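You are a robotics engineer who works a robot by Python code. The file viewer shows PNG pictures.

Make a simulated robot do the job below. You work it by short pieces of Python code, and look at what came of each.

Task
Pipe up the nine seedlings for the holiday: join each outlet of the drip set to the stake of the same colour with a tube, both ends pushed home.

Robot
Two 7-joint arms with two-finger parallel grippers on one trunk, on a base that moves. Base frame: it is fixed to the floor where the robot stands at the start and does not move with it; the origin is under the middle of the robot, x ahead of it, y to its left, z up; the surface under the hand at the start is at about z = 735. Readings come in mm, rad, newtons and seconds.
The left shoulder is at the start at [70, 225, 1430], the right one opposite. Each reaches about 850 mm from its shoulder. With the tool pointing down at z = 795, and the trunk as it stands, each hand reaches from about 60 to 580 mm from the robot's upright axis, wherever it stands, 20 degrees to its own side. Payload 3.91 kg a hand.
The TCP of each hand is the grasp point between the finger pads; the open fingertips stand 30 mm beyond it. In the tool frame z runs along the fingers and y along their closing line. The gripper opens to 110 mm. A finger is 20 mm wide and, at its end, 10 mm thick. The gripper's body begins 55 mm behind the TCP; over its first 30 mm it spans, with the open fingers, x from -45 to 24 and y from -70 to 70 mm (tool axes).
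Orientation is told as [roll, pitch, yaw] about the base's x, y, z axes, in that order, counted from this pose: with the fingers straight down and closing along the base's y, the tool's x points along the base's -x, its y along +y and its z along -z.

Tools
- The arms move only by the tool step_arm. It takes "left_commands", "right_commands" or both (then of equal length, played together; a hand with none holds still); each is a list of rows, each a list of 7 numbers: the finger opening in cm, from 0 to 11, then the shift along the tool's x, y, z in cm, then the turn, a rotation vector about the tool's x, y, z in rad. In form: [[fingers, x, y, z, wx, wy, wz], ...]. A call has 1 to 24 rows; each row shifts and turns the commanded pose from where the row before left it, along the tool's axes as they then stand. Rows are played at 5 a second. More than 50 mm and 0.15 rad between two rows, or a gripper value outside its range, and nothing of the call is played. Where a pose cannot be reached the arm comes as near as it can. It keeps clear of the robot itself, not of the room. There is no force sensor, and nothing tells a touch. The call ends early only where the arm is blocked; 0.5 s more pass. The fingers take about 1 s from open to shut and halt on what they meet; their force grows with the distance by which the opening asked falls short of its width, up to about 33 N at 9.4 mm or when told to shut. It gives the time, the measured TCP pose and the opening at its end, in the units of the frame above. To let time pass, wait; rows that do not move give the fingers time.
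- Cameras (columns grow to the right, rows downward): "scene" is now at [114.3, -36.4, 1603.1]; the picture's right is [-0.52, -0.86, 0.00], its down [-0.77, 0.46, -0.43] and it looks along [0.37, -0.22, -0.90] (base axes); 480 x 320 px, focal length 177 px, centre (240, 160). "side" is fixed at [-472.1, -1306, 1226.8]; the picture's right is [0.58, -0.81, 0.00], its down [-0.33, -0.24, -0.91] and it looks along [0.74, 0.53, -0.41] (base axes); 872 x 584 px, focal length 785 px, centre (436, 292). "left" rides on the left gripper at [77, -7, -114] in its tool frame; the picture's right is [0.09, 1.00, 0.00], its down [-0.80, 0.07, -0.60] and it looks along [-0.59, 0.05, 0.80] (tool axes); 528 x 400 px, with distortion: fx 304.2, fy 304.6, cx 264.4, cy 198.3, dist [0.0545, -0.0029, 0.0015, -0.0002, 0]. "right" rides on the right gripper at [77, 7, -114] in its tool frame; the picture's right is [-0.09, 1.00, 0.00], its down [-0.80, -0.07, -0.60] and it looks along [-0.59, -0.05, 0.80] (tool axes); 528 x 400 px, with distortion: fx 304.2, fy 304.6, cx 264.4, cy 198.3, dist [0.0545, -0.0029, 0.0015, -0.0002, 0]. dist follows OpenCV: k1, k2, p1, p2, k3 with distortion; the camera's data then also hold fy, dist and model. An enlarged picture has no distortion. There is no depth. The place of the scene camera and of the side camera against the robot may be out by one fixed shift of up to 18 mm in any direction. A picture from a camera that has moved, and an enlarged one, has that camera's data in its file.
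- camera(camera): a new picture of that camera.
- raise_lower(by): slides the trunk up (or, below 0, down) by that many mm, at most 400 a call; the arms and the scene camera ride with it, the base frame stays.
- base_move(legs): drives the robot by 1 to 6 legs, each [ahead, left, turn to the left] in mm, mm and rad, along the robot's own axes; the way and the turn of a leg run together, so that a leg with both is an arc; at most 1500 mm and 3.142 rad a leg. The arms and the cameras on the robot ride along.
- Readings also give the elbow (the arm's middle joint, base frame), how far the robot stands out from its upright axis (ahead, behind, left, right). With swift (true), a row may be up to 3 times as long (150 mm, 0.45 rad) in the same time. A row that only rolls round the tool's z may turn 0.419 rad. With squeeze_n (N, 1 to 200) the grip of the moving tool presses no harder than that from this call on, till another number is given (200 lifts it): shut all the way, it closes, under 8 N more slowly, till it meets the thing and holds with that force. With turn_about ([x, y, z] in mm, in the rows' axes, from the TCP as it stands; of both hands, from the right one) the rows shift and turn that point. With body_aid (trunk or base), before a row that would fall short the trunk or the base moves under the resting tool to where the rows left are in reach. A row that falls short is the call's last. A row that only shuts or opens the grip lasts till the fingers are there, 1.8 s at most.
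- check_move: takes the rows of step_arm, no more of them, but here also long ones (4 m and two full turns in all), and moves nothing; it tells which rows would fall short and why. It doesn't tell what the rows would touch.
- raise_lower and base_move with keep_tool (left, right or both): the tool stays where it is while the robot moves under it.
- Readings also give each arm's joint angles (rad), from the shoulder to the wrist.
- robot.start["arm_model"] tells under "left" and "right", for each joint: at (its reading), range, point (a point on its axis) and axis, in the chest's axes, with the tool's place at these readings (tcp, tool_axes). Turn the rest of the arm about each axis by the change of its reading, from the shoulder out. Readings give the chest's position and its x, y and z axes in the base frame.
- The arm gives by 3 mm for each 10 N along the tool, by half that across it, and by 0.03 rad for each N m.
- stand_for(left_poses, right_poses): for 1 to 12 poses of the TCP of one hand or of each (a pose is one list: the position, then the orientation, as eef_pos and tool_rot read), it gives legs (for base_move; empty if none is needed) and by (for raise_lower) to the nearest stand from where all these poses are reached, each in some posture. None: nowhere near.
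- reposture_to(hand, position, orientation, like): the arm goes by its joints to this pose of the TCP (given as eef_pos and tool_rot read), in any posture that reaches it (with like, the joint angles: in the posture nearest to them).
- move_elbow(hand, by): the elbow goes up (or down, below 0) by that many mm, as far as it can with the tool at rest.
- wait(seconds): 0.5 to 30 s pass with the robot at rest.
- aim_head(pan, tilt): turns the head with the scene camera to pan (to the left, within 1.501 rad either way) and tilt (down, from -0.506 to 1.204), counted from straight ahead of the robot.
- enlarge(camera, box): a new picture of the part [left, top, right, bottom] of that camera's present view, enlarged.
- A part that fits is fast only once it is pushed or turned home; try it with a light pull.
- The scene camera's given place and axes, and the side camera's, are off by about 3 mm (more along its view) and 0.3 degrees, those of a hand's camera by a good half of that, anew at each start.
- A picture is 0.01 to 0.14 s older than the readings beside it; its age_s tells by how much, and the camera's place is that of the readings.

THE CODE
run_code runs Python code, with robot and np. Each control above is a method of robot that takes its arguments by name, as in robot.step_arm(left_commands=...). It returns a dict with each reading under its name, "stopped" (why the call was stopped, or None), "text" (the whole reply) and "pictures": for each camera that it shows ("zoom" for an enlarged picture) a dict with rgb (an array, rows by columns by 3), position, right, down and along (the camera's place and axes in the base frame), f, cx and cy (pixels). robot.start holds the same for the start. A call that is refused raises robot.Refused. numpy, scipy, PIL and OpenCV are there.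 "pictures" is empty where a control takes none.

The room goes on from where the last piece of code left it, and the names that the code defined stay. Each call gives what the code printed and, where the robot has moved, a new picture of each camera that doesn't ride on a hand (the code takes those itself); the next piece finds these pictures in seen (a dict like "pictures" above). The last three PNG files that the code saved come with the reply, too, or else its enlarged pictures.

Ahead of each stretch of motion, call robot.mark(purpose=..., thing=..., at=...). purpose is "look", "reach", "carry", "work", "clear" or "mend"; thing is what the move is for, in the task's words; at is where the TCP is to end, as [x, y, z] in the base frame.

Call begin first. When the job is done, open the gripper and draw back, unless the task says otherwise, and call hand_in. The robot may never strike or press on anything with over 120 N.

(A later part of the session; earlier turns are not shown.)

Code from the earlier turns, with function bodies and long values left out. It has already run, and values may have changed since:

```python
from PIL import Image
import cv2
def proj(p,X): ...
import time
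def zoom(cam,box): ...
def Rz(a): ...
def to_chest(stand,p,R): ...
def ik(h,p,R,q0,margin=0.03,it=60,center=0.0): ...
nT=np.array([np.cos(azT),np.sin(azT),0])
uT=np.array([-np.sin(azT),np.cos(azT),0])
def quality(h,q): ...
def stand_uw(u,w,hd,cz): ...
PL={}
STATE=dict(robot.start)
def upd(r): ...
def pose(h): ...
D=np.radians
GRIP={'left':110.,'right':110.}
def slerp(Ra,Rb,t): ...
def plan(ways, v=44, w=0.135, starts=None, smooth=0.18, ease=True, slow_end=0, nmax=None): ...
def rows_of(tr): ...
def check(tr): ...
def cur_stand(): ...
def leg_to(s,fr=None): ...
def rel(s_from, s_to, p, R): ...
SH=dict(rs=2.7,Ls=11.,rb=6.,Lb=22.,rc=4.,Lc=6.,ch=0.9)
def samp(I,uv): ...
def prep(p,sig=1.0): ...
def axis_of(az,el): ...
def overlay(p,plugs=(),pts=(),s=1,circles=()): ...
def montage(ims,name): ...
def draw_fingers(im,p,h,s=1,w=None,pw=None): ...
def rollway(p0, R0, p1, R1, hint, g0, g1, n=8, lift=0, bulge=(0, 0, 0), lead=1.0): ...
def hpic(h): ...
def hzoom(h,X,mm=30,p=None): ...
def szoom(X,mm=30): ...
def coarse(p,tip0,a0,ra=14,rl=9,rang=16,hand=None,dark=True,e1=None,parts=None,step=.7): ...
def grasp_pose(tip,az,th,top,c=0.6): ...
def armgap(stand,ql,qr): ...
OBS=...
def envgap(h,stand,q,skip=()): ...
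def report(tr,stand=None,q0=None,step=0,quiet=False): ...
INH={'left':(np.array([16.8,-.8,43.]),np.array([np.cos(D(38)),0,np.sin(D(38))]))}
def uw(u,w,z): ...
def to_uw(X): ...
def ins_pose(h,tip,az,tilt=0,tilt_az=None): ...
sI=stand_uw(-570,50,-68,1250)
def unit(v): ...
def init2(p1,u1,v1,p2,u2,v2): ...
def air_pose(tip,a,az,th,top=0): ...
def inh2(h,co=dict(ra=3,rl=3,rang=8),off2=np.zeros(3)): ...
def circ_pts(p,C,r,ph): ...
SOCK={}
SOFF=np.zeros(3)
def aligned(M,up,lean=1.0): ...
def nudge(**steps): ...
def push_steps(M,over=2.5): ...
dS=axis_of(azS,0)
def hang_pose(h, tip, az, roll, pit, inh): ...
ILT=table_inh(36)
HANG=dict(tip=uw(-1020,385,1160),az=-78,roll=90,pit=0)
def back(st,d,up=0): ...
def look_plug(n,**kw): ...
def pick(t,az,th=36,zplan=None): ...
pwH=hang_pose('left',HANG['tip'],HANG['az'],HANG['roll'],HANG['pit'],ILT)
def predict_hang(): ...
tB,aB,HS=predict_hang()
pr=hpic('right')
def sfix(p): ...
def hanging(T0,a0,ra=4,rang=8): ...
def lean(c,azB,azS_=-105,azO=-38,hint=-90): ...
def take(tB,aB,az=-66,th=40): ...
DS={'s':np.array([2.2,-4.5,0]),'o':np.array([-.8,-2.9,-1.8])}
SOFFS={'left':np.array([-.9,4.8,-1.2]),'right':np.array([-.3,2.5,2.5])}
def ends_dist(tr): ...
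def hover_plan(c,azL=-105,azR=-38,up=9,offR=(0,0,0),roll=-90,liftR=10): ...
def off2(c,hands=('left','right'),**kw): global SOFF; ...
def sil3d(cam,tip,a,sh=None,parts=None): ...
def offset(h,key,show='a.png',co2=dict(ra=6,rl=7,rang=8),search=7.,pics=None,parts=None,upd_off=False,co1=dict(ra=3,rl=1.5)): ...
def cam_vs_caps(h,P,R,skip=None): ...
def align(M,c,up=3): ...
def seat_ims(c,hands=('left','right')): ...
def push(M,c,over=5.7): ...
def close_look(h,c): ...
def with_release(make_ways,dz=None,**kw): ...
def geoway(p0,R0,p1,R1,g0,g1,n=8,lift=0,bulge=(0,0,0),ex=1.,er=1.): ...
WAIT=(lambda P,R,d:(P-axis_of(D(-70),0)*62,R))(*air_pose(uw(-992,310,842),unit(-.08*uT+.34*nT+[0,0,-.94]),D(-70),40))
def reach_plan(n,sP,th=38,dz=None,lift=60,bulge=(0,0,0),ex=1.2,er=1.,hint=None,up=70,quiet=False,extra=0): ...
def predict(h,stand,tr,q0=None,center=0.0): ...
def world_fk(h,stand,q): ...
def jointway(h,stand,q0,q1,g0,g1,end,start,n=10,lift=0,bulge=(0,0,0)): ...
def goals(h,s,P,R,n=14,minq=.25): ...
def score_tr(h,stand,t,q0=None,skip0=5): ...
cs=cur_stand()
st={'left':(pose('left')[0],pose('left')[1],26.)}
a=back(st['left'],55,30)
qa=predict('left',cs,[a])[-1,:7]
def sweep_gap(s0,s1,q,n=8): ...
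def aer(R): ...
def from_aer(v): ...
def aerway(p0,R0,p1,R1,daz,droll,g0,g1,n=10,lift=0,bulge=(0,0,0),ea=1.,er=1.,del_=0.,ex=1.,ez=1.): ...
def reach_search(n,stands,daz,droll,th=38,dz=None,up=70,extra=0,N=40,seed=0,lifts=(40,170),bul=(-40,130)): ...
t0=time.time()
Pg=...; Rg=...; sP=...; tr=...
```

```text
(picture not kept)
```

```python
def play(tr,quiet=False,cut0=0,**kw):
    RW={h:rows_of(t) for h,t in tr.items()};n=len(next(iter(RW.values())))
    if n<=24: cut0=0
    m=int(np.ceil((n-cut0)/24));cuts=list(np.round(np.linspace(cut0,n,m+1)).astype(int))
    if cut0 and m==int(np.ceil(n/24)): cuts=list(np.round(np.linspace(0,n,m+1)).astype(int))
    elif cut0: cuts=[0]+cuts
    for a,b in zip(cuts[:-1],cuts[1:]):
        r=upd(robot.step_arm(**{h+'_commands':x[a:b] for h,x in RW.items()},**kw))
        if r['stopped']: print('STOPPED',r['text']);raise RuntimeError('stopped')
    for h,t in tr.items():
        GRIP[h]=t[-1][2];p,R=pose(h)
        if not quiet: print(h,n,'rows; err',p-t[-1][0],'w',STATE[h+'_gripper_width'],'q',np.array(STATE[h+'_joint angles']))
    return r
def drive(s):
    r=upd(robot.base_move(legs=[leg_to(s)]));c=cur_stand();print('base',r['stopped'],to_uw(np.array([c[0],c[1],c[3]])),'%.1f'%np.degrees(c[2]),'t',STATE['clock']);assert not r['stopped']
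robot.mark(purpose='reach',thing='third tube',at=[float(v) for v in Pg+[0,0,70]])
play(tr,cut0=2);drive(sP)
tP,azP,im=look_plug('T7f')
montage([im,overlay(zoom('side',[560,220,872,540]),s=.68)],'a.png')
```

```text
left 25 rows; err [ 4.03  3.47 -3.4 ] w 29.8 q [-0.81  0.43  0.56  2.03 -0.09 -1.32 -1.56]
right 25 rows; err [ 0.46 -0.61 -2.86] w 39.9 q [-0.69 -0.06 -0.47  2.09  0.38 -0.21 -0.04]
base None [-567.61   45.53 1251.2 ] -37.8 t 88.2
T7f [ 415.39 -217.37  741.54] moved [-1.36 -1.69 -1.46] az 55.6 el 4.6 (np.float64(0.71), 0.14, 0.99)
at 88 s; pictures: scene, side, a.png
```

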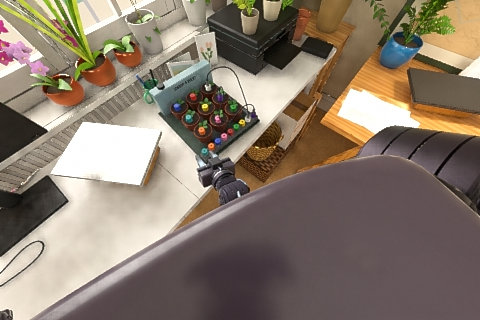

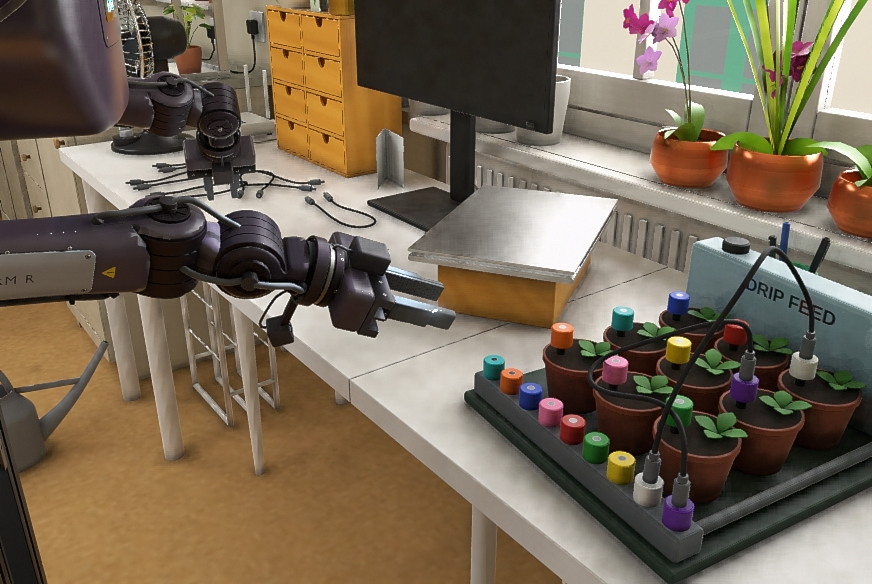

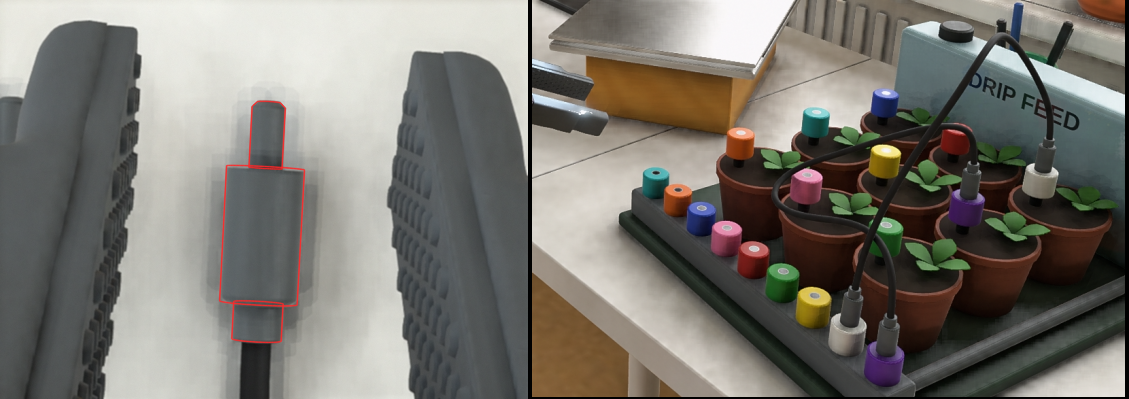

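```python
im=pick(tP,azP,th=41,zplan=Pg[2]+70);montage([im],'a.png')
def exit_el(t): return [round(float(np.degrees(np.arcsin(-(R@INH['left'][1])[2])))) for p,R,g in t]
def lift_search(daz,droll,stand=None,N=40,seed=0,target=None,lifts=(0,90),bul=(-120,40),first=30):
    cs=cur_stand();P,R=pose('left');end=rel(sI[:3]+(cs[3],),cs,*(target or pwH));p0=P+[0,0,first];g=np.random.default_rng(seed);res=[]
    for i in range(N):
        kw=dict(lift=g.uniform(*lifts),bulge=nT*g.uniform(*bul),ea=np.exp(g.uniform(-.35,.4)),er=np.exp(g.uniform(-.35,.4)),del_=g.uniform(-15,25),ex=np.exp(g.uniform(0,.4)))
        t=plan({'left':[(p0,R,0)]+aerway(p0,R,*end,daz,droll,0,0,**kw)},v=44,w=.14,slow_end=2)['left'];Q=predict('left',cs,t)
        eg=min(envgap('left',cs,q[:7],('table',))[0] for q in Q);el=min(min(quality('left',q[:7]),q[1]+.35) for q in Q[1:]);ag=min(armgap(cs,q[:7],np.array(STATE['right_joint angles'])) for q in Q[::2])
        sc=-Q[:,7].max()/20 if Q[:,7].max()>1 else min(el,(eg-15)/60,(ag-15)/60,.3)
        res.append((sc-len(t)*.004-max(0,max(exit_el(t))-25)/100+kw['lift']/2000,sc,len(t),t,Q[-1,:7],eg,ag,np.array([kw['lift'],kw['bulge']@nT,kw['ea'],kw['er'],kw['del_'],kw['ex']])))
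    res.sort(key=lambda r:-r[0])
    for r in res[:3]: print('%.2f %.2f rows %d'%r[:3],r[4],round(r[5]),round(r[6]),r[7])
    tr={'left':res[0][3]};report(tr);c=check(tr);print(c[:200],[to_uw(x[0]).round() for x in tr['left'][::3]],exit_el(tr['left'][::3]));return tr,c
print(np.degrees(aer(pose('left')[1])),np.degrees(aer(rel(sI,cur_stand(),*pwH)[1])))
tr,c_=lift_search(-115,-90,bul=(-60,120))
```

```text
left 7 rows; err [-1.29  0.    2.01] w 11.6 q [-0.81  0.69  0.21  1.84  0.14 -1.26 -1.35]
in hand [16.89  0.32 45.63] vs [15.23  0.   44.25] (0.84, 0.05, 0.9)
[  55.78  -49.07 -179.97] [-59.82   0.    90.  ]
0.04 0.11 rows 23 [ 2.32  0.06 -2.33  2.18 -0.63 -1.27  1.58] 195 140 [ 44.   115.76   1.26   0.89  -4.21   1.41]
0.03 0.11 rows 23 [ 2.28  0.17 -2.36  2.19 -0.31 -1.29  1.21] 180 139 [ 35.6  103.85   1.07   1.09  -7.23   1.23]
-0.04 0.03 rows 23 [ 2.33  0.04 -2.33  2.17 -0.68 -1.27  1.64] 198 138 [ 37.32  72.21   1.2    1.42 -10.4    1.34]
left 22 rows; end q [ 2.32  0.06 -2.33  2.18 -0.63 -1.27  1.58] err 0.1 margin 0.11@13 cam 70@13 env 41 table@0
  arm gap 140@21 end 140
every row is in reach [array([-115.,  451.,  764.]), array([-144.,  497.,  850.]), array([-225.,  555.,  932.]), array([-329.,  586., 1002.]), array([-444.,  594., 1059.]), array([-564.,  579., 1104.]), array([-685.,  549., 1140.]), array([-764.,  521., 1158.])] [0, -3, -6, -7, -6, -4, -2, 0]
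at 91 s; pictures: scene, side, a.png
```

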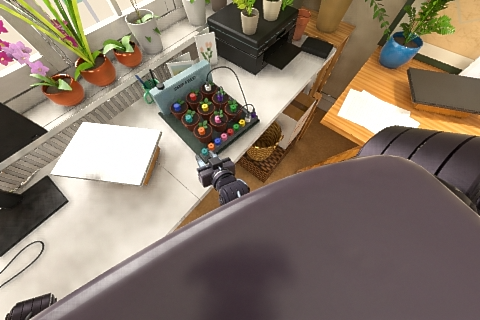

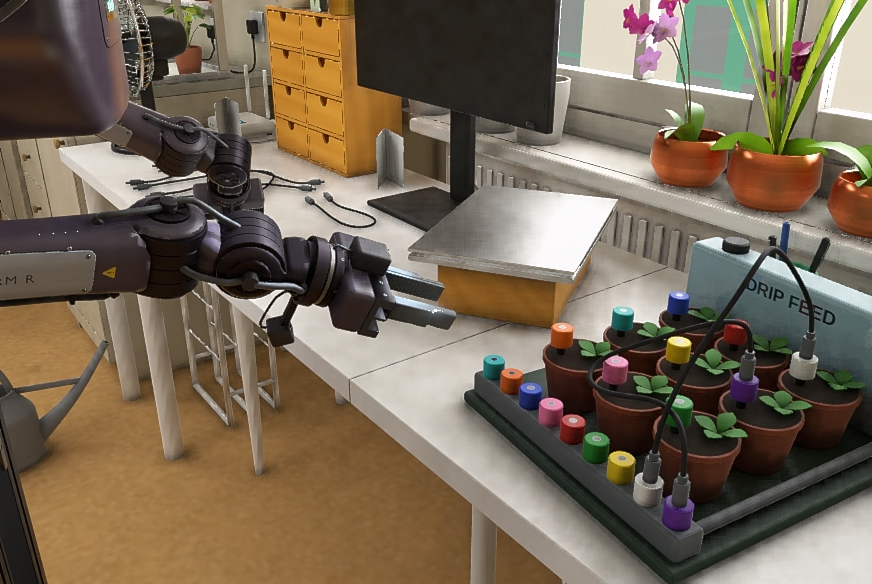

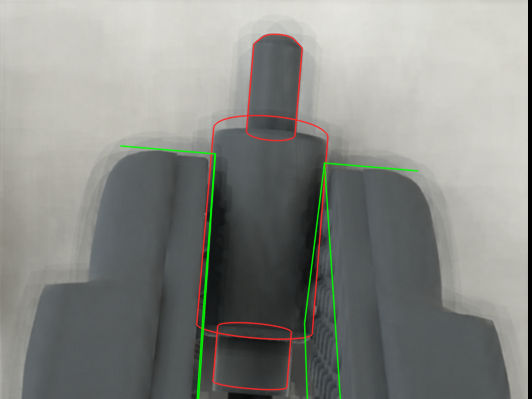

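```python
QH=np.array([0.1,0.1,-0.75,2.19,0.5,-0.65,-1.8])
def trail_pen(t):
    pen=0
    for p,R,g in t:
        ex=-(R@INH['left'][1]);Bp=p+R@INH['left'][0]+np.r_[ex[:2],0]*60-[0,0,325]
        for n in('laptop','pots','drawers','monitor'):
            c,A,hs=OBS[n];d=abs(A@(np.r_[Bp[:2],0]-np.r_[c[:2],0]))[:2]-hs[:2]
            if d.max()<25 and Bp[2]<c[2]+hs[2]+12 and n!='monitor': pen=max(pen,min(25-d.max(),c[2]+hs[2]+12-Bp[2],60))
    return pen
def lift_search(daz,droll,N=60,seed=0,target=None,lifts=(0,120),bul=(-120,60),first=30,bu=(-60,60),rounds=2):
    cs=cur_stand();P,R=pose('left');end=rel(sI[:3]+(cs[3],),cs,*(target or pwH));p0=P+[0,0,first];g=np.random.default_rng(seed);res=[];qr=np.array(STATE['right_joint angles'])
    lo=np.array([lifts[0],bul[0],bu[0],-.4,-.4,-20,-.1]);hi=np.array([lifts[1],bul[1],bu[1],.6,.8,40,.5])
    for rd in range(rounds):
        res.sort(key=lambda r:-r[0]);top=[r[7] for r in res[:4]]
        for i in range(N):
            x=g.uniform(lo,hi) if not top else np.clip(top[i%4]+g.normal(size=7)*(hi-lo)*.13,lo,hi)
            kw=dict(lift=x[0],bulge=nT*x[1]+uT*x[2],ea=np.exp(x[3]),er=np.exp(x[4]),del_=x[5],ex=np.exp(x[6]))
            t=plan({'left':[(p0,R,0)]+aerway(p0,R,*end,daz,droll,0,0,**kw)},v=44,w=.14,slow_end=2)['left'];Q=predict('left',cs,t)
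            if Q[:,7].max()>1: res.append((-1-Q[:,7].max()/100,-1,len(t),t,Q[-1,:7],0,0,x,0));continue
            eg=min(envgap('left',cs,q[:7],('table',))[0] for q in Q[::2]);el=min(min(quality('left',q[:7]),q[1]+.35) for q in Q[1:]);ag=min(armgap(cs,q[:7],qr) for q in Q[::2]);tp=trail_pen(t)
            sc=min(el,(eg-15)/60,(ag-15)/60,.25)
            res.append((sc-len(t)*.006-max(0,max(exit_el(t))-30)/100-max(0,np.abs(Q[-1,:7]-QH).max()-.9)*.15-tp/400,sc,len(t),t,Q[-1,:7],eg,ag,x,tp))
    res.sort(key=lambda r:-r[0])
    for r in res[:3]: print('%.2f %.2f rows %d'%r[:3],r[4],round(r[5]),round(r[6]),r[7],'trail %.0f'%r[8])
    tr={'left':res[0][3]};report(tr);c=check(tr);print(c[:200],[to_uw(x[0]).round() for x in tr['left'][::3]],exit_el(tr['left'][::3]));return tr,c
t0=time.time();tr,c_=lift_search(-115,-90,bul=(-60,140),rounds=3,N=50);print(time.time()-t0)
Image.fromarray(np.zeros((8,8,3),np.uint8)).save('a.png')
```

```text
-0.11 0.18 rows 23 [ 0.87  0.52 -1.43  2.16  0.9  -0.89 -1.16] 161 118 [ 47.89 118.36 -10.99  -0.4   -0.01  -0.74   0.01] trail 60
-0.11 0.21 rows 23 [ 1.2   0.56 -1.74  2.15  0.99 -0.99 -0.94] 161 130 [ 73.32 140.   -16.4   -0.4    0.15  -2.05  -0.09] trail 60
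-0.14 0.15 rows 23 [ 0.88  0.53 -1.44  2.16  0.9  -0.89 -1.16] 166 119 [ 52.63 123.35  -6.84  -0.4   -0.07  -8.2    0.03] trail 60
left 22 rows; end q [ 0.87  0.52 -1.43  2.16  0.9  -0.89 -1.16] err 0.1 margin 0.18@4 cam 113@9 env 41 table@0
  arm gap 118@22 end 118
every row is in reach [array([-115.,  451.,  764.]), array([-166.,  487.,  834.]), array([-258.,  542.,  902.]), array([-358.,  582.,  969.]), array([-467.,  603., 1032.]), array([-580.,  597., 1089.]), array([-693.,  561., 1134.]), array([-765.,  523., 1158.])] [0, -3, -8, -11, -11, -9, -4, 0]
34.17246603965759
at 91 s; pictures: scene, side, a.png
```

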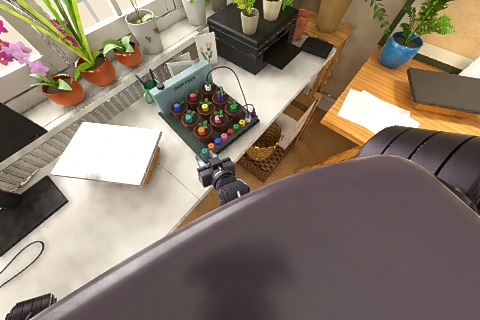

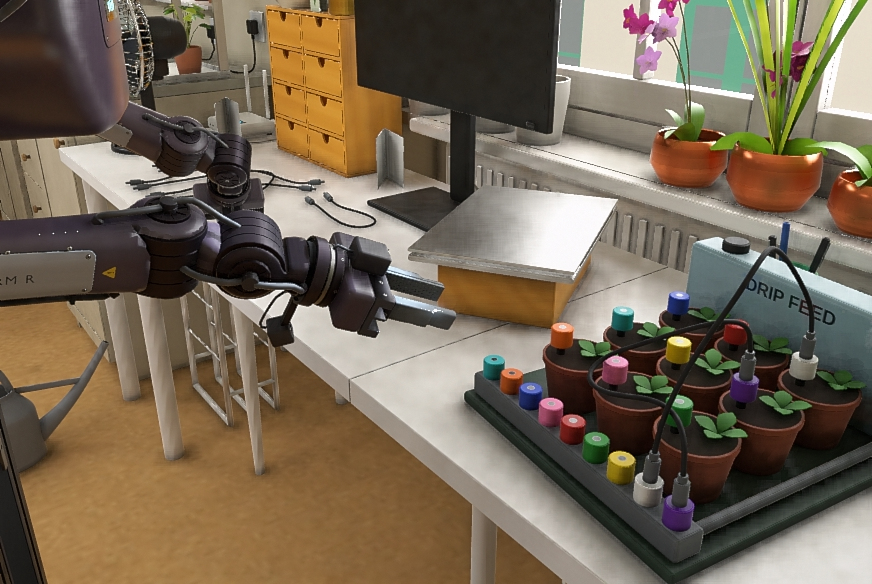

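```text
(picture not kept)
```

```python
HANG.update(tip=uw(-1020,385,1190));pwH=hang_pose('left',HANG['tip'],HANG['az'],HANG['roll'],HANG['pit'],ILT)
WAIT=(lambda P,R,d:(P-axis_of(D(-70),0)*62,R))(*air_pose(uw(-992,310,872),unit(-.08*uT+.34*nT+[0,0,-.94]),D(-70),40))
t0=time.time();tr,c_=lift_search(-115,-90,lifts=(90,190),bul=(40,170),bu=(-20,140),rounds=3,N=50,seed=1);print(time.time()-t0)
Image.fromarray(np.zeros((8,8,3),np.uint8)).save('a.png')
```

```text
0.00 0.19 rows 25 [ 1.03  0.55 -1.48  2.19  0.85 -1.   -1.04] 156 147 [147.26 170.    34.84  -0.4    0.05 -20.     0.08] trail 14
-0.00 0.17 rows 26 [ 1.05  0.55 -1.5   2.19  0.86 -1.01 -1.03] 158 159 [151.29 168.4   50.04  -0.3    0.31 -20.     0.12] trail 5
-0.00 0.16 rows 26 [ 1.04  0.55 -1.49  2.19  0.85 -1.   -1.04] 156 142 [160.44 170.    68.22  -0.3   -0.02 -20.     0.15] trail 0
left 24 rows; end q [ 1.03  0.55 -1.48  2.19  0.85 -1.   -1.04] err 0.1 margin 0.19@12 cam 118@20 env 41 table@0
  arm gap 147@24 end 147
every row is in reach [array([-115.,  451.,  764.]), array([-143.,  495.,  855.]), array([-199.,  562.,  953.]), array([-274.,  616., 1046.]), array([-372.,  649., 1126.]), array([-490.,  647., 1182.]), array([-613.,  610., 1204.]), array([-724.,  549., 1198.]), array([-773.,  518., 1190.])] [0, 2, 4, 5, 4, 3, 2, 1, 0]
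47.29082751274109
at 91 s; pictures: scene, side, a.png
```

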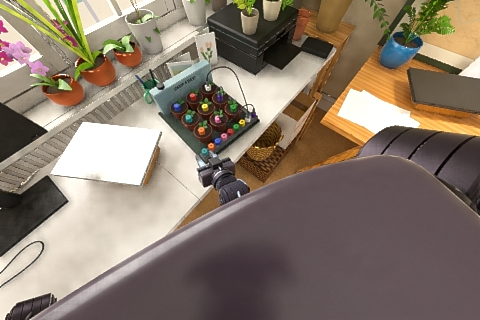

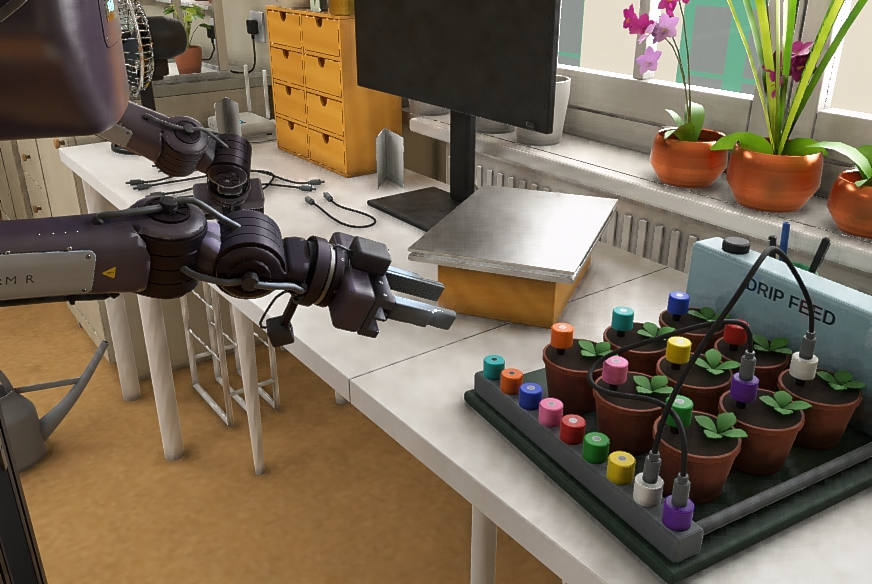

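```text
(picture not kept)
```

```python
def add_right(tr,target):
    n=len(tr['left'])-1;P0,R0_=pose('right');s=np.linspace(0,1,n+1);s=s*s*(3-2*s);return dict(tr,right=[(P0+(target[0]-P0)*f,slerp(R0_,target[1],f),40.) for f in s])
tr=add_right(tr,rel(sI,cur_stand(),*WAIT));assert check(tr)=='every row is in reach'
robot.mark(purpose='carry',thing='third tube',at=[float(v) for v in pwH[0]])
play(tr);drive(sI)
def view_hang():
    global pr,sH,HS,tBp,aBp
    hpic('left');tBp,aBp,HS=predict_hang();time.sleep(1.5);tBp=tBp-nT*30+uT*10+[0,0,8]
    pr=hpic('right');sH=sfix(szoom(tBp-aBp*18,60));montage([overlay(pr,[(tBp,aBp)]),overlay(sH,[(tBp,aBp)],s=.68)],'a.png')
view_hang()
z,s,t1,a,t2=inh2('left',co=dict(ra=6,rl=6,rang=12),off2=SOFF);montage([draw_fingers(overlay(z,[(t1,a)]),z,'left'),overlay(s,[(t2,a)],s=.68)],'b.png')
```

```text
left 24 rows; err [-3.84 -0.01 -1.8 ] w 11.6 q [ 0.87  0.49 -1.36  2.2   0.89 -0.96 -1.23]
right 24 rows; err [-0.94 -0.33  1.34] w 39.9 q [-0.73 -0.06 -0.51  2.2   0.42 -0.26 -0.12]
base None [-571.15   56.18 1250.3 ] -67.9 t 98.5
code25:13: RuntimeWarning: Mean of empty slice.
  sc=v.mean(1);k=sc.argmax()
numpy/_core/_methods.py:136: RuntimeWarning: invalid value encountered in divide
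  ret = um.true_divide(
left tip [19.31 -0.27 37.88] axis [ 0.61 -0.05  0.79] th 52.7 miss [-0.19 -0.06 -3.37] (((0.86, 0.07, 0.99), (1.0, 0.01, 1.0)), (None, 0.11, 0.77), (None, 0.0, 0.03), 1)
at 101 s; pictures: scene, side, a.png, b.png
```

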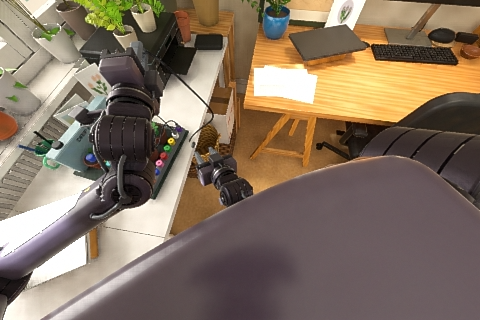

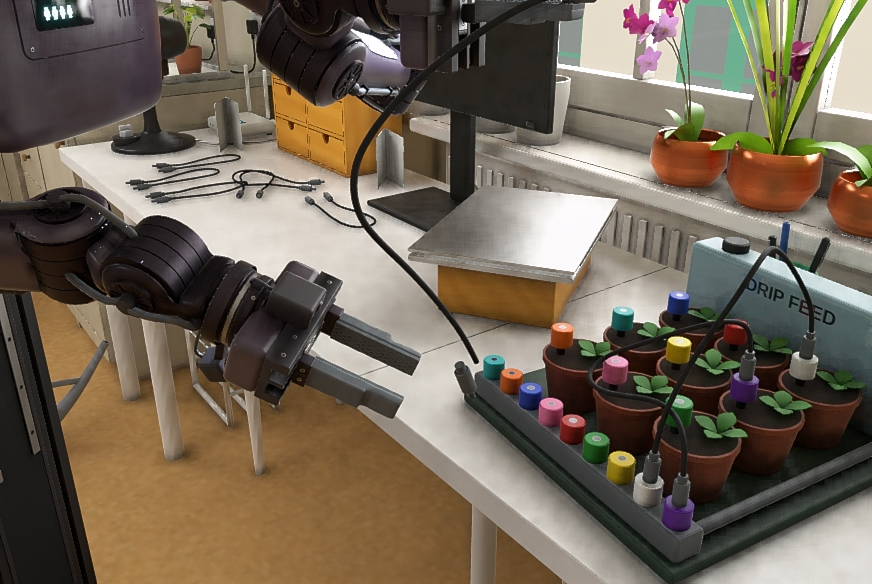

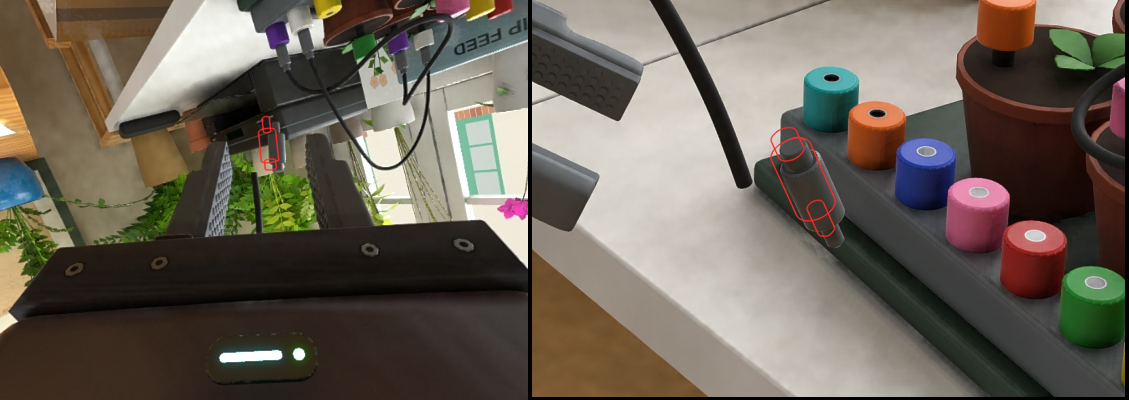

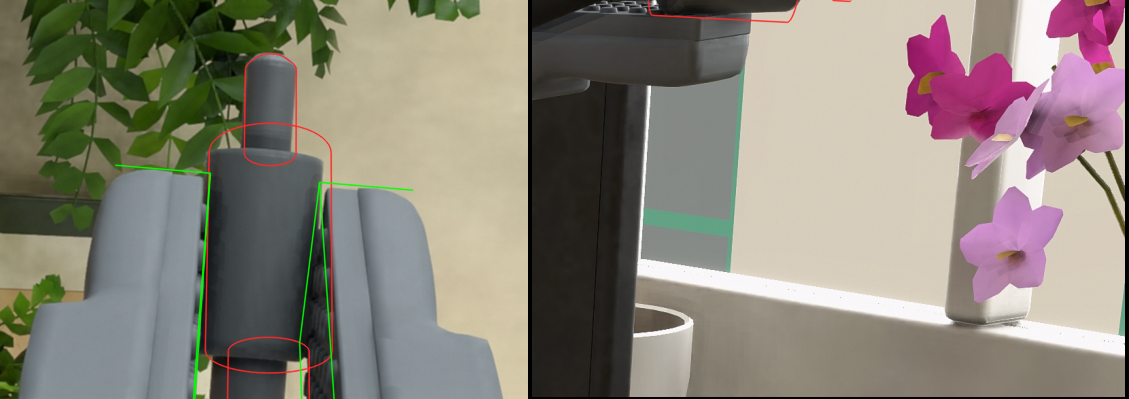

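```python
ims=[]
for i in range(3):
    time.sleep(1.0);s=sfix(szoom(tBp-aBp*18,45));ims.append(overlay(s,s=.55));print(s['age_s'])
montage(ims,'a.png')
```

```text
0.129
0.131
0.131
at 104 s; pictures: a.png
```

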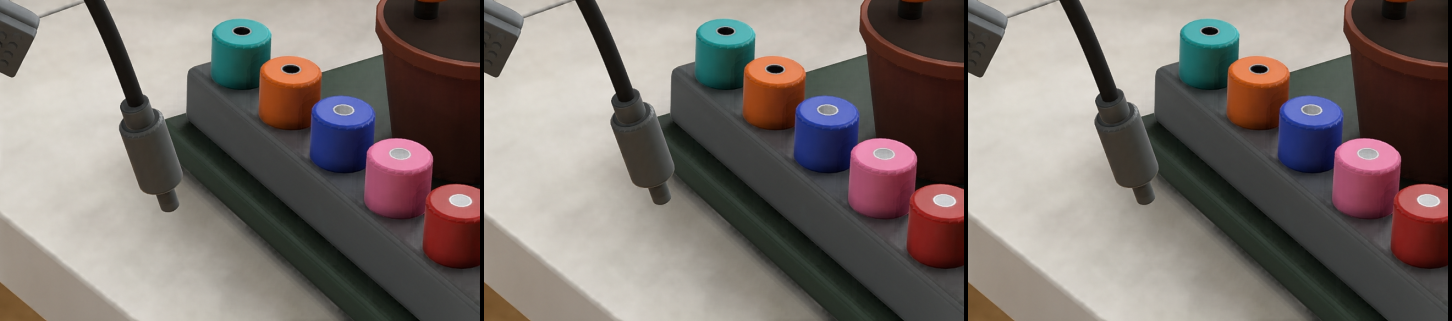

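```python
def locate_hang(T0,a0,r=24):
    z=hzoom('right',T0-a0*18,r+22);s=sfix(szoom(T0-a0*18+SOFF,r+22));out=[]
    for p in(z,s):
        v=unit(T0-p['position']);sc,t,a=coarse(p,T0,a0,ra=r,rl=r,rang=12,e1=unit(np.cross(v,a0)),dark=False,step=.8);out.append((p,proj(p,t)[0],proj(p,t-a*38.7)[0]));print('coarse %.2f'%sc)
    T,a,q=init2(*out[0],*out[1]);print(q)
    t1,a1,ims=hanging(T,a,3,4)
    for i in range(5):
        time.sleep(.4);t2,a2,ims=hanging(t1,a1,3,4);dd=np.linalg.norm(t2-t1);t1,a1=t2,a2
        if dd<.5: break
    montage(ims,'a.png');print('moved %.2f'%dd);return t1,a1
tB,aB=locate_hang(tBp,aBp)
for azB in(-55,-75,-90): print(lean('green',azB))
```

```text
coarse 0.90
coarse 0.97
(0.2, 1.4, 37.0)
B [-987.07  304.37  870.03] [-0.07  0.31 -0.95] miss [-0.23 -0.05 -0.34] (((0.91, 0.15, 1.0), (0.92, 0.13, 1.0)), (None, 0.13, 1.0), (None, 0.1, 1.0), 61)
B [-987.09  304.36  870.01] [-0.07  0.3  -0.95] miss [-0.22 -0.05 -0.33] (((0.94, 0.14, 0.99), (0.99, 0.1, 1.0)), (None, 0.14, 0.99), (None, 0.1, 1.0), 61)
moved 0.03
green azB -55: right -20..21 apex (   6, -73,z986)
green azB -75: right -20..21 apex (  17, -75,z983)
green azB -90: right -20..27 apex (  25, -76,z980)
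at 104 s; pictures: a.png
```

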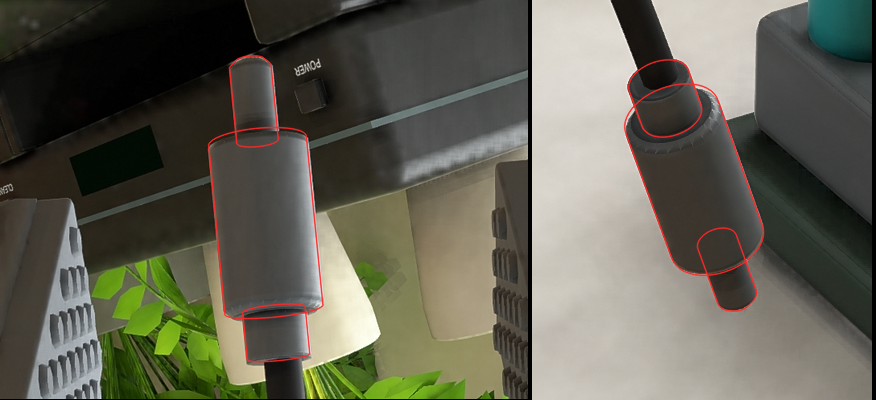

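```python
montage(take(tB,aB,-76),'a.png')
INH['left']=(INH['left'][0],unit([np.cos(D(36)),0,np.sin(D(36))]))
for azL,off in((-105,0),(-115,0),(-115,50),(-115,80)):
    print(azL,off);tr,q,c_=hover_plan('green',azL=azL,azR=-33,offR=-dS*off+[0,0,off*.1]);print(cam_vs_caps('left',*ins_pose('left',SOCK['s','green']+DS['s']-[0,0,13],D(azL))))
```

```text
approach [-21.62  -2.05  49.47]
right 7 rows; err [-1.92 -0.77  1.56] w 11.8 q [-0.49 -0.1  -0.54  2.09  0.62 -0.4  -0.12]
in hand [19.11 -0.01 40.31] vs [19.29  0.   40.4 ] (0.98, 0.04, 1.0)
-105 0
left 16 rows; end q [ 0.47  0.46 -0.65  1.52 -0.53 -0.5   0.74] err 0.1 margin 0.26@4 cam 122@5 env 27 pots@16
right 16 rows; end q [ 0.03 -0.1  -0.3   1.59 -0.26 -0.8  -0.08] err 0.0 margin 0.30@16 cam 122@13 env 76 pots@16
  arm gap 6@16 end 6
every row is in reach 289 289
(18.8, ('s', 'orange'))
-115 0
left 15 rows; end q [ 0.59  0.51 -0.73  1.42 -0.67 -0.3   0.75] err 0.1 margin 0.26@3 cam 124@4 env 27 pots@15
right 15 rows; end q [ 0.03 -0.1  -0.3   1.59 -0.26 -0.8  -0.08] err 0.0 margin 0.30@15 cam 122@12 env 76 pots@15
  arm gap 18@15 end 18
every row is in reach 289 289
(16.2, ('s', 'orange'))
-115 50
left 15 rows; end q [ 0.59  0.51 -0.73  1.42 -0.67 -0.3   0.75] err 0.1 margin 0.26@3 cam 124@4 env 27 pots@15
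right 15 rows; end q [-0.09 -0.01 -0.27  1.76 -0.35 -0.81  0.01] err 0.0 margin 0.31@1 cam 122@11 env 120 pots@15
  arm gap 65@15 end 65
every row is in reach 289 289
(16.2, ('s', 'orange'))
-115 80
left 15 rows; end q [ 0.59  0.51 -0.73  1.42 -0.67 -0.3   0.75] err 0.1 margin 0.26@3 cam 124@4 env 27 pots@15
right 15 rows; end q [-0.16  0.06 -0.25  1.85 -0.41 -0.8   0.08] err 0.0 margin 0.32@1 cam 123@11 env 143 table@15
  arm gap 83@5 end 94
every row is in reach 289 289
(16.2, ('s', 'orange'))
at 106 s; pictures: scene, side, a.png
```

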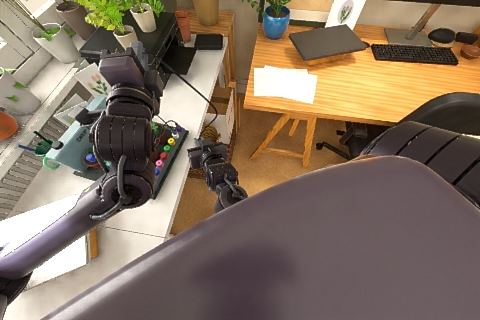

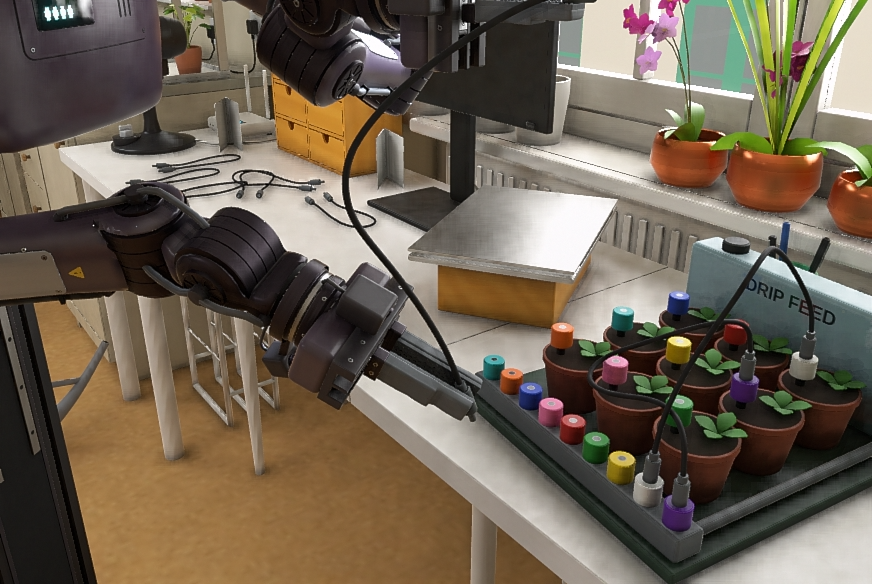

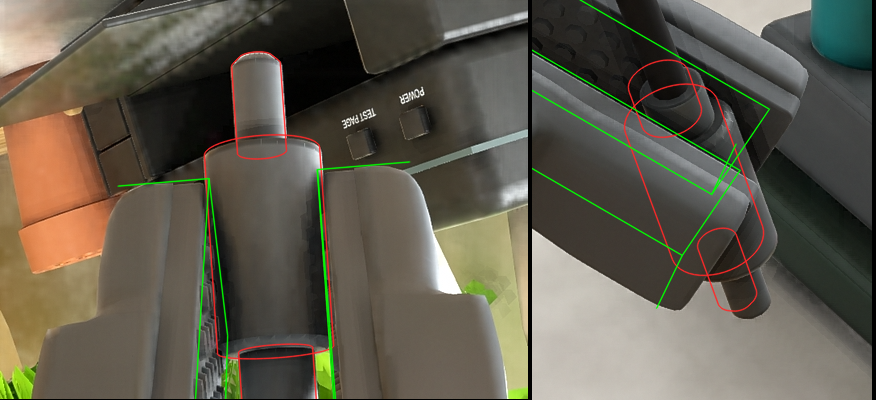

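```python
DS={'s':np.array([2.2,-6,0]),'o':np.array([.8,-4.8,-2.])}
tr,q,c_=hover_plan('green',azL=-108,azR=-35,offR=-dS*55+[0,0,8],up=10);assert c_=='every row is in reach' and q['info']['gap']>25
robot.mark(purpose='carry',thing='tube to the green stake',at=[float(v) for v in tr['left'][-1][0]])
play(tr);SOFFS['left']=np.array([-1.2,6.5,0]);M=off2('green',('left',))
```

```text
left 16 rows; end q [ 0.51  0.48 -0.67  1.49 -0.58 -0.44  0.75] err 0.1 margin 0.26@3 cam 123@5 env 28 pots@16
right 16 rows; end q [-0.11 -0.01 -0.28  1.78 -0.29 -0.82 -0.01] err 0.0 margin 0.31@1 cam 121@13 env 122 pots@16
  arm gap 55@16 end 55
every row is in reach 289 289
left 16 rows; err [-0.06  1.45 -1.88] w 11.6 q [ 0.51  0.5  -0.68  1.5  -0.57 -0.43  0.76]
right 16 rows; err [-1.56  0.35  1.35] w 11.8 q [-0.1  -0.02 -0.29  1.79 -0.29 -0.83 -0.02]
left ('s', 'green') to mouth [ -1.21  -2.3  -11.32] miss 0.27 lean [0.97 3.03] inh [17.02  0.33 45.66] th 32.9 
   mouth-SOCK [  1.27 -10.09  -2.38] side moved [0.02 0.02 0.04] soff [-1.91 10.08  2.52] (None, 0.05, 0.95) (0.66, 0.08, 0.7) (0.95, 0.06, 0.1) (None, 0.1, -0.0)
at 110 s; pictures: scene, side, a.png
```

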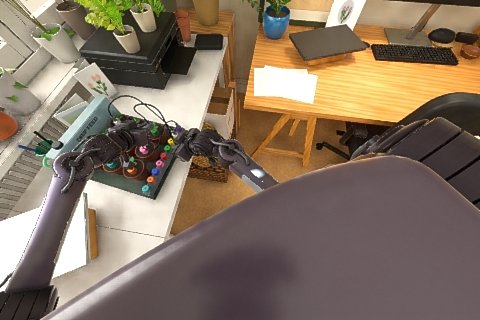

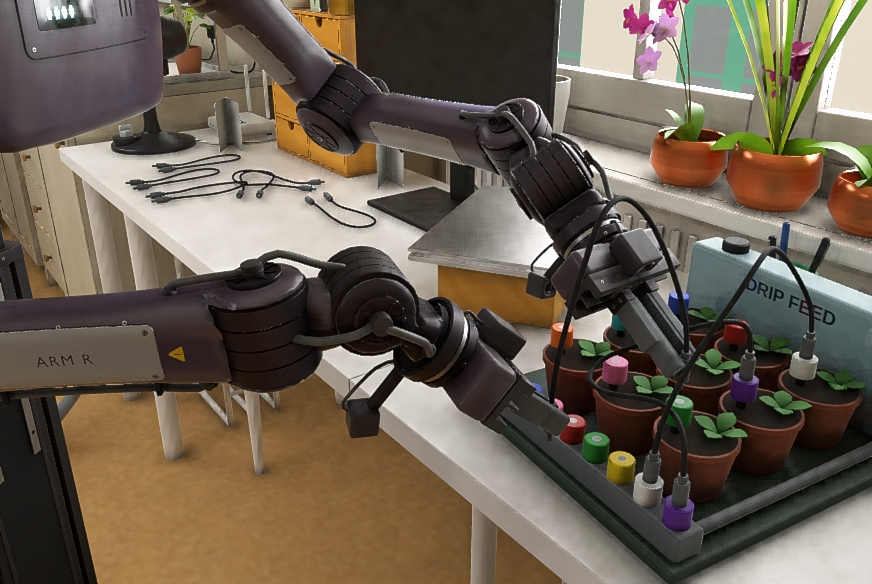

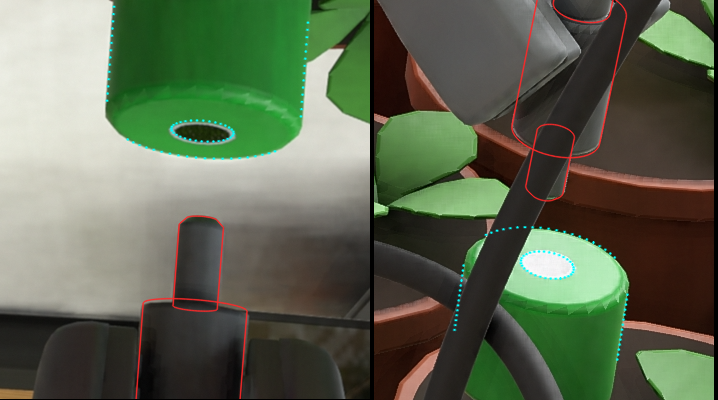

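```python
cc=cam_vs_caps('left',*aligned(M['left'],-13));print(cc);assert cc[0]>3
M=align(M,'green')
```

```text
(4.1, ('s', 'orange'))
left ('s', 'green') to mouth [-0.27  0.37 -3.83] miss 0.13 lean [-0.27 -0.3 ] inh [16.94  0.42 45.6 ] th 33.4 
   mouth-SOCK [ 0.46 -9.53 -2.35] side moved [0.05 0.03 0.1 ] soff [-1.46  9.33  2.94] (None, 0.1, 0.97) (0.84, 0.05, 0.86) (0.92, 0.06, 0.12) (None, 0.07, -0.0)
at 111 s; pictures: scene, side, a.png
```

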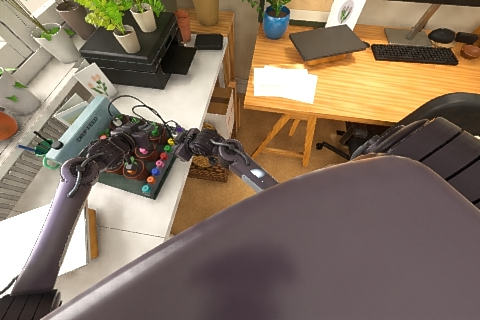

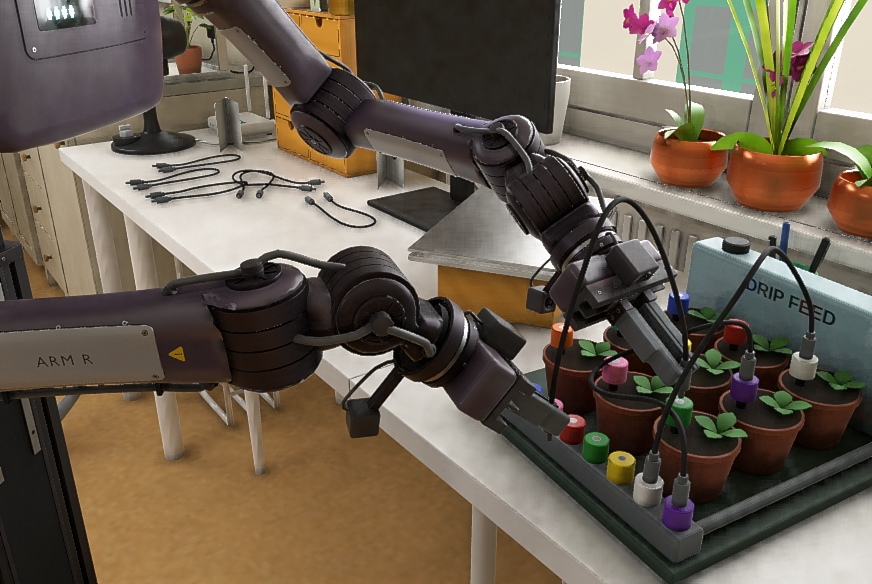

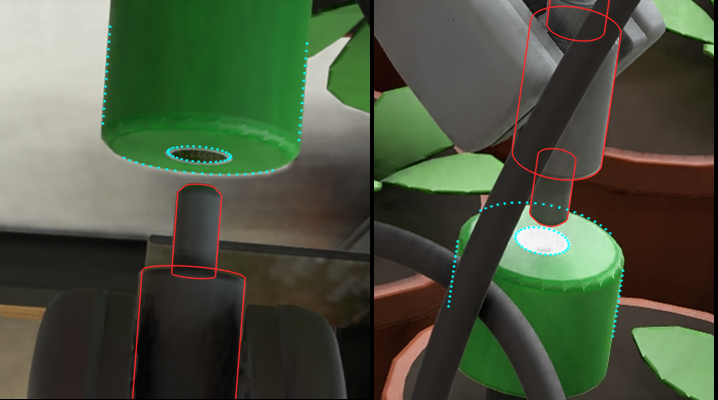

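```python
def push_pull(M,c,over=8.):
    robot.mark(purpose='work',thing='push the tube end home and try it (%s)'%c,at=[float(v) for v in aligned(next(iter(M.values())),-10.6)[0]])
    nudge(**{h:push_steps(m,over) for h,m in M.items()});i1=[close_look(h,c) for h in M]
    nudge(**{h:[([0,0,(over+2)/2],0)]*2 for h in M});i2=[close_look(h,c) for h in M];print({h:pose(h)[0]-m['P']-m['d'] for h,m in M.items()})
    Image.fromarray(np.concatenate([np.concatenate([a,b],1) for a,b in zip(i1,i2)],0)).save('a.png')
push_pull(M,'green')
```

```text
{'left': array([ 0.11, -1.21, -9.59])}
at 113 s; pictures: scene, side, a.png
```

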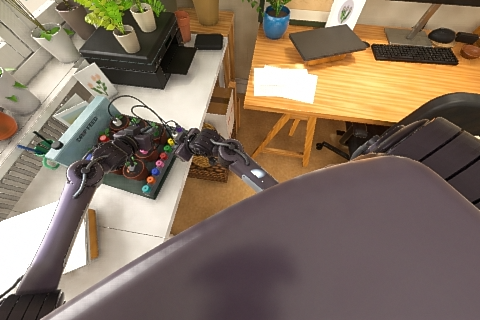

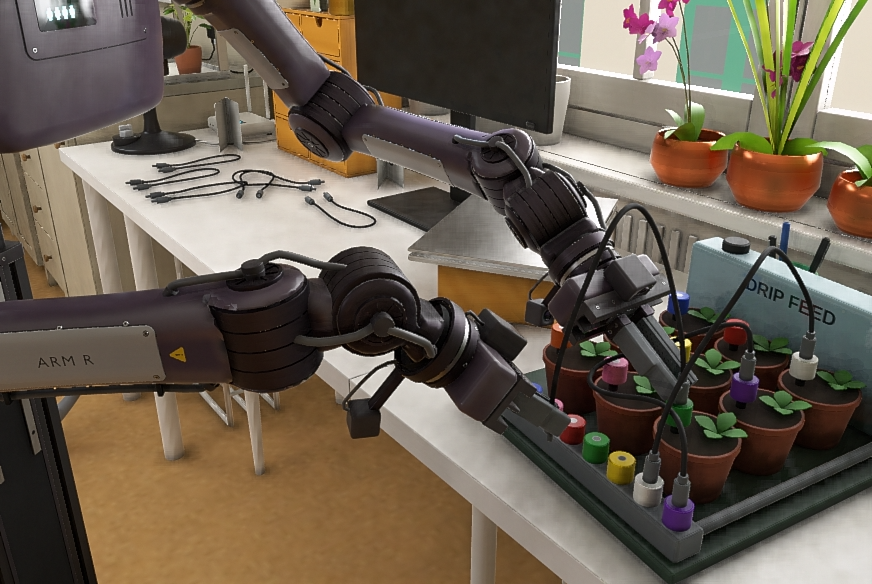

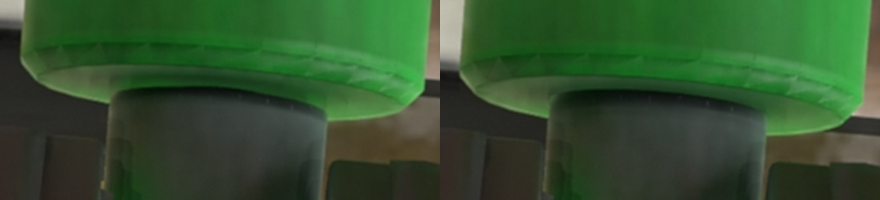

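```python
def gap_side(key,ret=False):
    C=SOCK[key];s=szoom(C+[0,0,6],14);v=s['position']-C;az=np.arctan2(v[1],v[0]);ph=az+np.linspace(-.9,.9,25);mm=s['f']/((C-s['position'])@s['along']);I=prep(s)
    # how saturated or bright the picture is, going down over the plug's lower rim
    gs=np.arange(-1.5,4,.05);val=[]
    for g in gs:
        uv,N=circ_pts(s,C+[0,0,g],SH['rb']-.1,ph);N=np.tile([0,1.],(len(uv),1));val.append(np.median(np.linalg.norm(samp(I,uv+N*1.5)-samp(I,uv-N*1.5),axis=1)))
    g=gs[int(np.argmax(val))];u=proj(s,C)[0].astype(int);im=overlay(s,s=1.5)
    for p_ in circ_pts(s,C+[0,0,g],SH['rb']-.1,ph[::4])[0]*1.5: cv2.circle(im,(int(p_[0]),int(p_[1])),1,(0,255,255),-1)
    return g,round(float(max(val))),np.pad(im,((200,200),(200,200),(0,0)))[int(1.5*u[1])+90:int(1.5*u[1])+290,int(1.5*u[0])+90:int(1.5*u[0])+310]
def left_off_right_on(c,azR=-35,up=9):
    st={'left':(pose('left')[0]-[0,0,2.],pose('left')[1],26.),'right':pose('right')+(0.,)};a=back(st['left'],50,35);Pr,Rr=ins_pose('right',SOCK['o',c]+DS['o']+[0,0,up],D(azR))
    t=plan({'left':[a,(a[0]+uT*30+dS*15+[0,0,15],a[1],26)],'right':[(st['right'][0]*.7+Pr*.3+[0,0,3],slerp(st['right'][1],Rr,.5),0),(Pr,Rr,0)]},starts=st,v=30,slow_end=1)
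    tr={'left':[pose('left')+(0.,),st['left'][:2]+(0.,)]+t['left'],'right':[st['right']]*2+t['right']};q=report(tr);c_=check(tr);assert c_=='every row is in reach' and q['info']['gap']>15,c_
    robot.mark(purpose='carry',thing='tube to the %s outlet'%c,at=[float(v) for v in Pr]);play(tr)
left_off_right_on('green');M=off2('green',('right',))
G=[gap_side(k) for k in(('s','purple'),('s','white'),('s','green'),('o','purple'),('o','white'))];print([(round(g[0],2),g[1]) for g in G]);montage([g[2] for g in G],'b.png')
```

```text
left 8 rows; end q [ 0.38  0.7  -0.54  1.78 -0.65 -0.39  0.9 ] err 0.0 margin 0.73@8 cam 153@5 env -5 pots@1
right 8 rows; end q [ 0.05 -0.08 -0.35  1.58 -0.19 -0.79 -0.05] err 0.1 margin 0.33@8 cam 122@1 env 73 pots@8
  arm gap 45@5 end 54
left 8 rows; err [ 1.56  3.4  -0.42] w 26.8 q [ 0.38  0.73 -0.55  1.8  -0.64 -0.38  0.92]
right 8 rows; err [ 0.46 -0.76  1.55] w 11.8 q [ 0.05 -0.08 -0.35  1.59 -0.19 -0.79 -0.04]
right ('o', 'green') to mouth [-1.31 -0.2  -8.66] miss 0.03 lean [ 0.89 -0.53] inh [18.93  0.01 40.27] th 41.0 
   mouth-SOCK [ 1.57 -4.19 -1.22] side moved [-0.04  0.01 -0.05] soff [-0.73  4.54  0.48] (None, 0.11, 1.0) (0.97, 0.07, 1.0) (0.79, 0.07, -0.08) (None, 0.07, 0.07)
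[(np.float64(-0.8), 33), (np.float64(-0.1), 109), (np.float64(-0.25), 35), (np.float64(-0.2), 34), (np.float64(0.35), 66)]
at 116 s; pictures: scene, side, a.png, b.png
```

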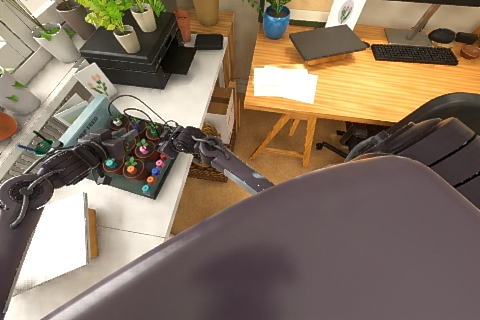

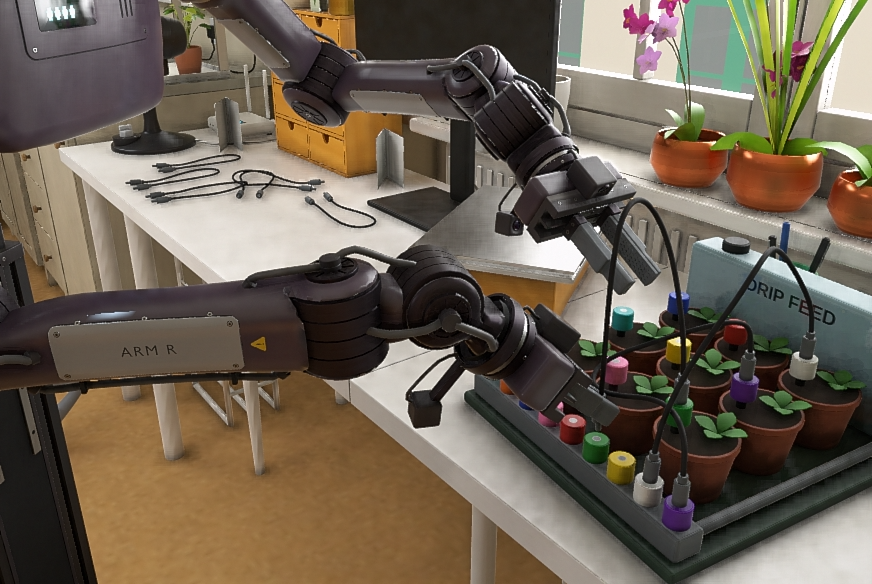

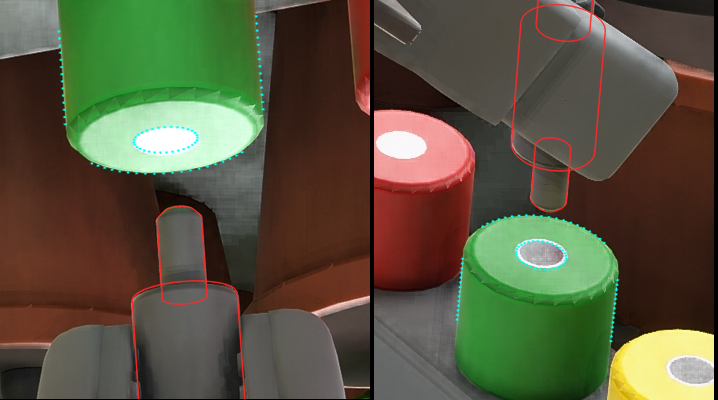

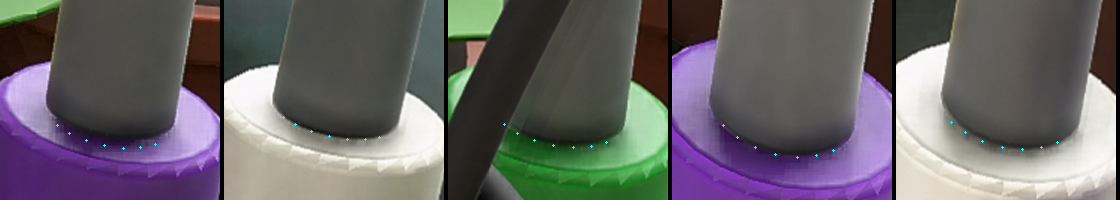

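```python
def push_steps(M,over=8.):
    d=M['d'];rest=-d[2]+SH['Ls']+over;first=max(-d[2]-2.0,0.)
    S=[([d[0],d[1],-first],0)] if first<3 else [([d[0],d[1],-first*.55],0),([0,0,-first*.45],0)]
    return S+[([0,0,-(rest-first)*f],0) for f in(.11,.19,.25,.25,.2)]
push_pull(M,'green')
```

```text
{'right': array([-0.48,  0.57, -9.71])}
at 119 s; pictures: scene, side, a.png
```

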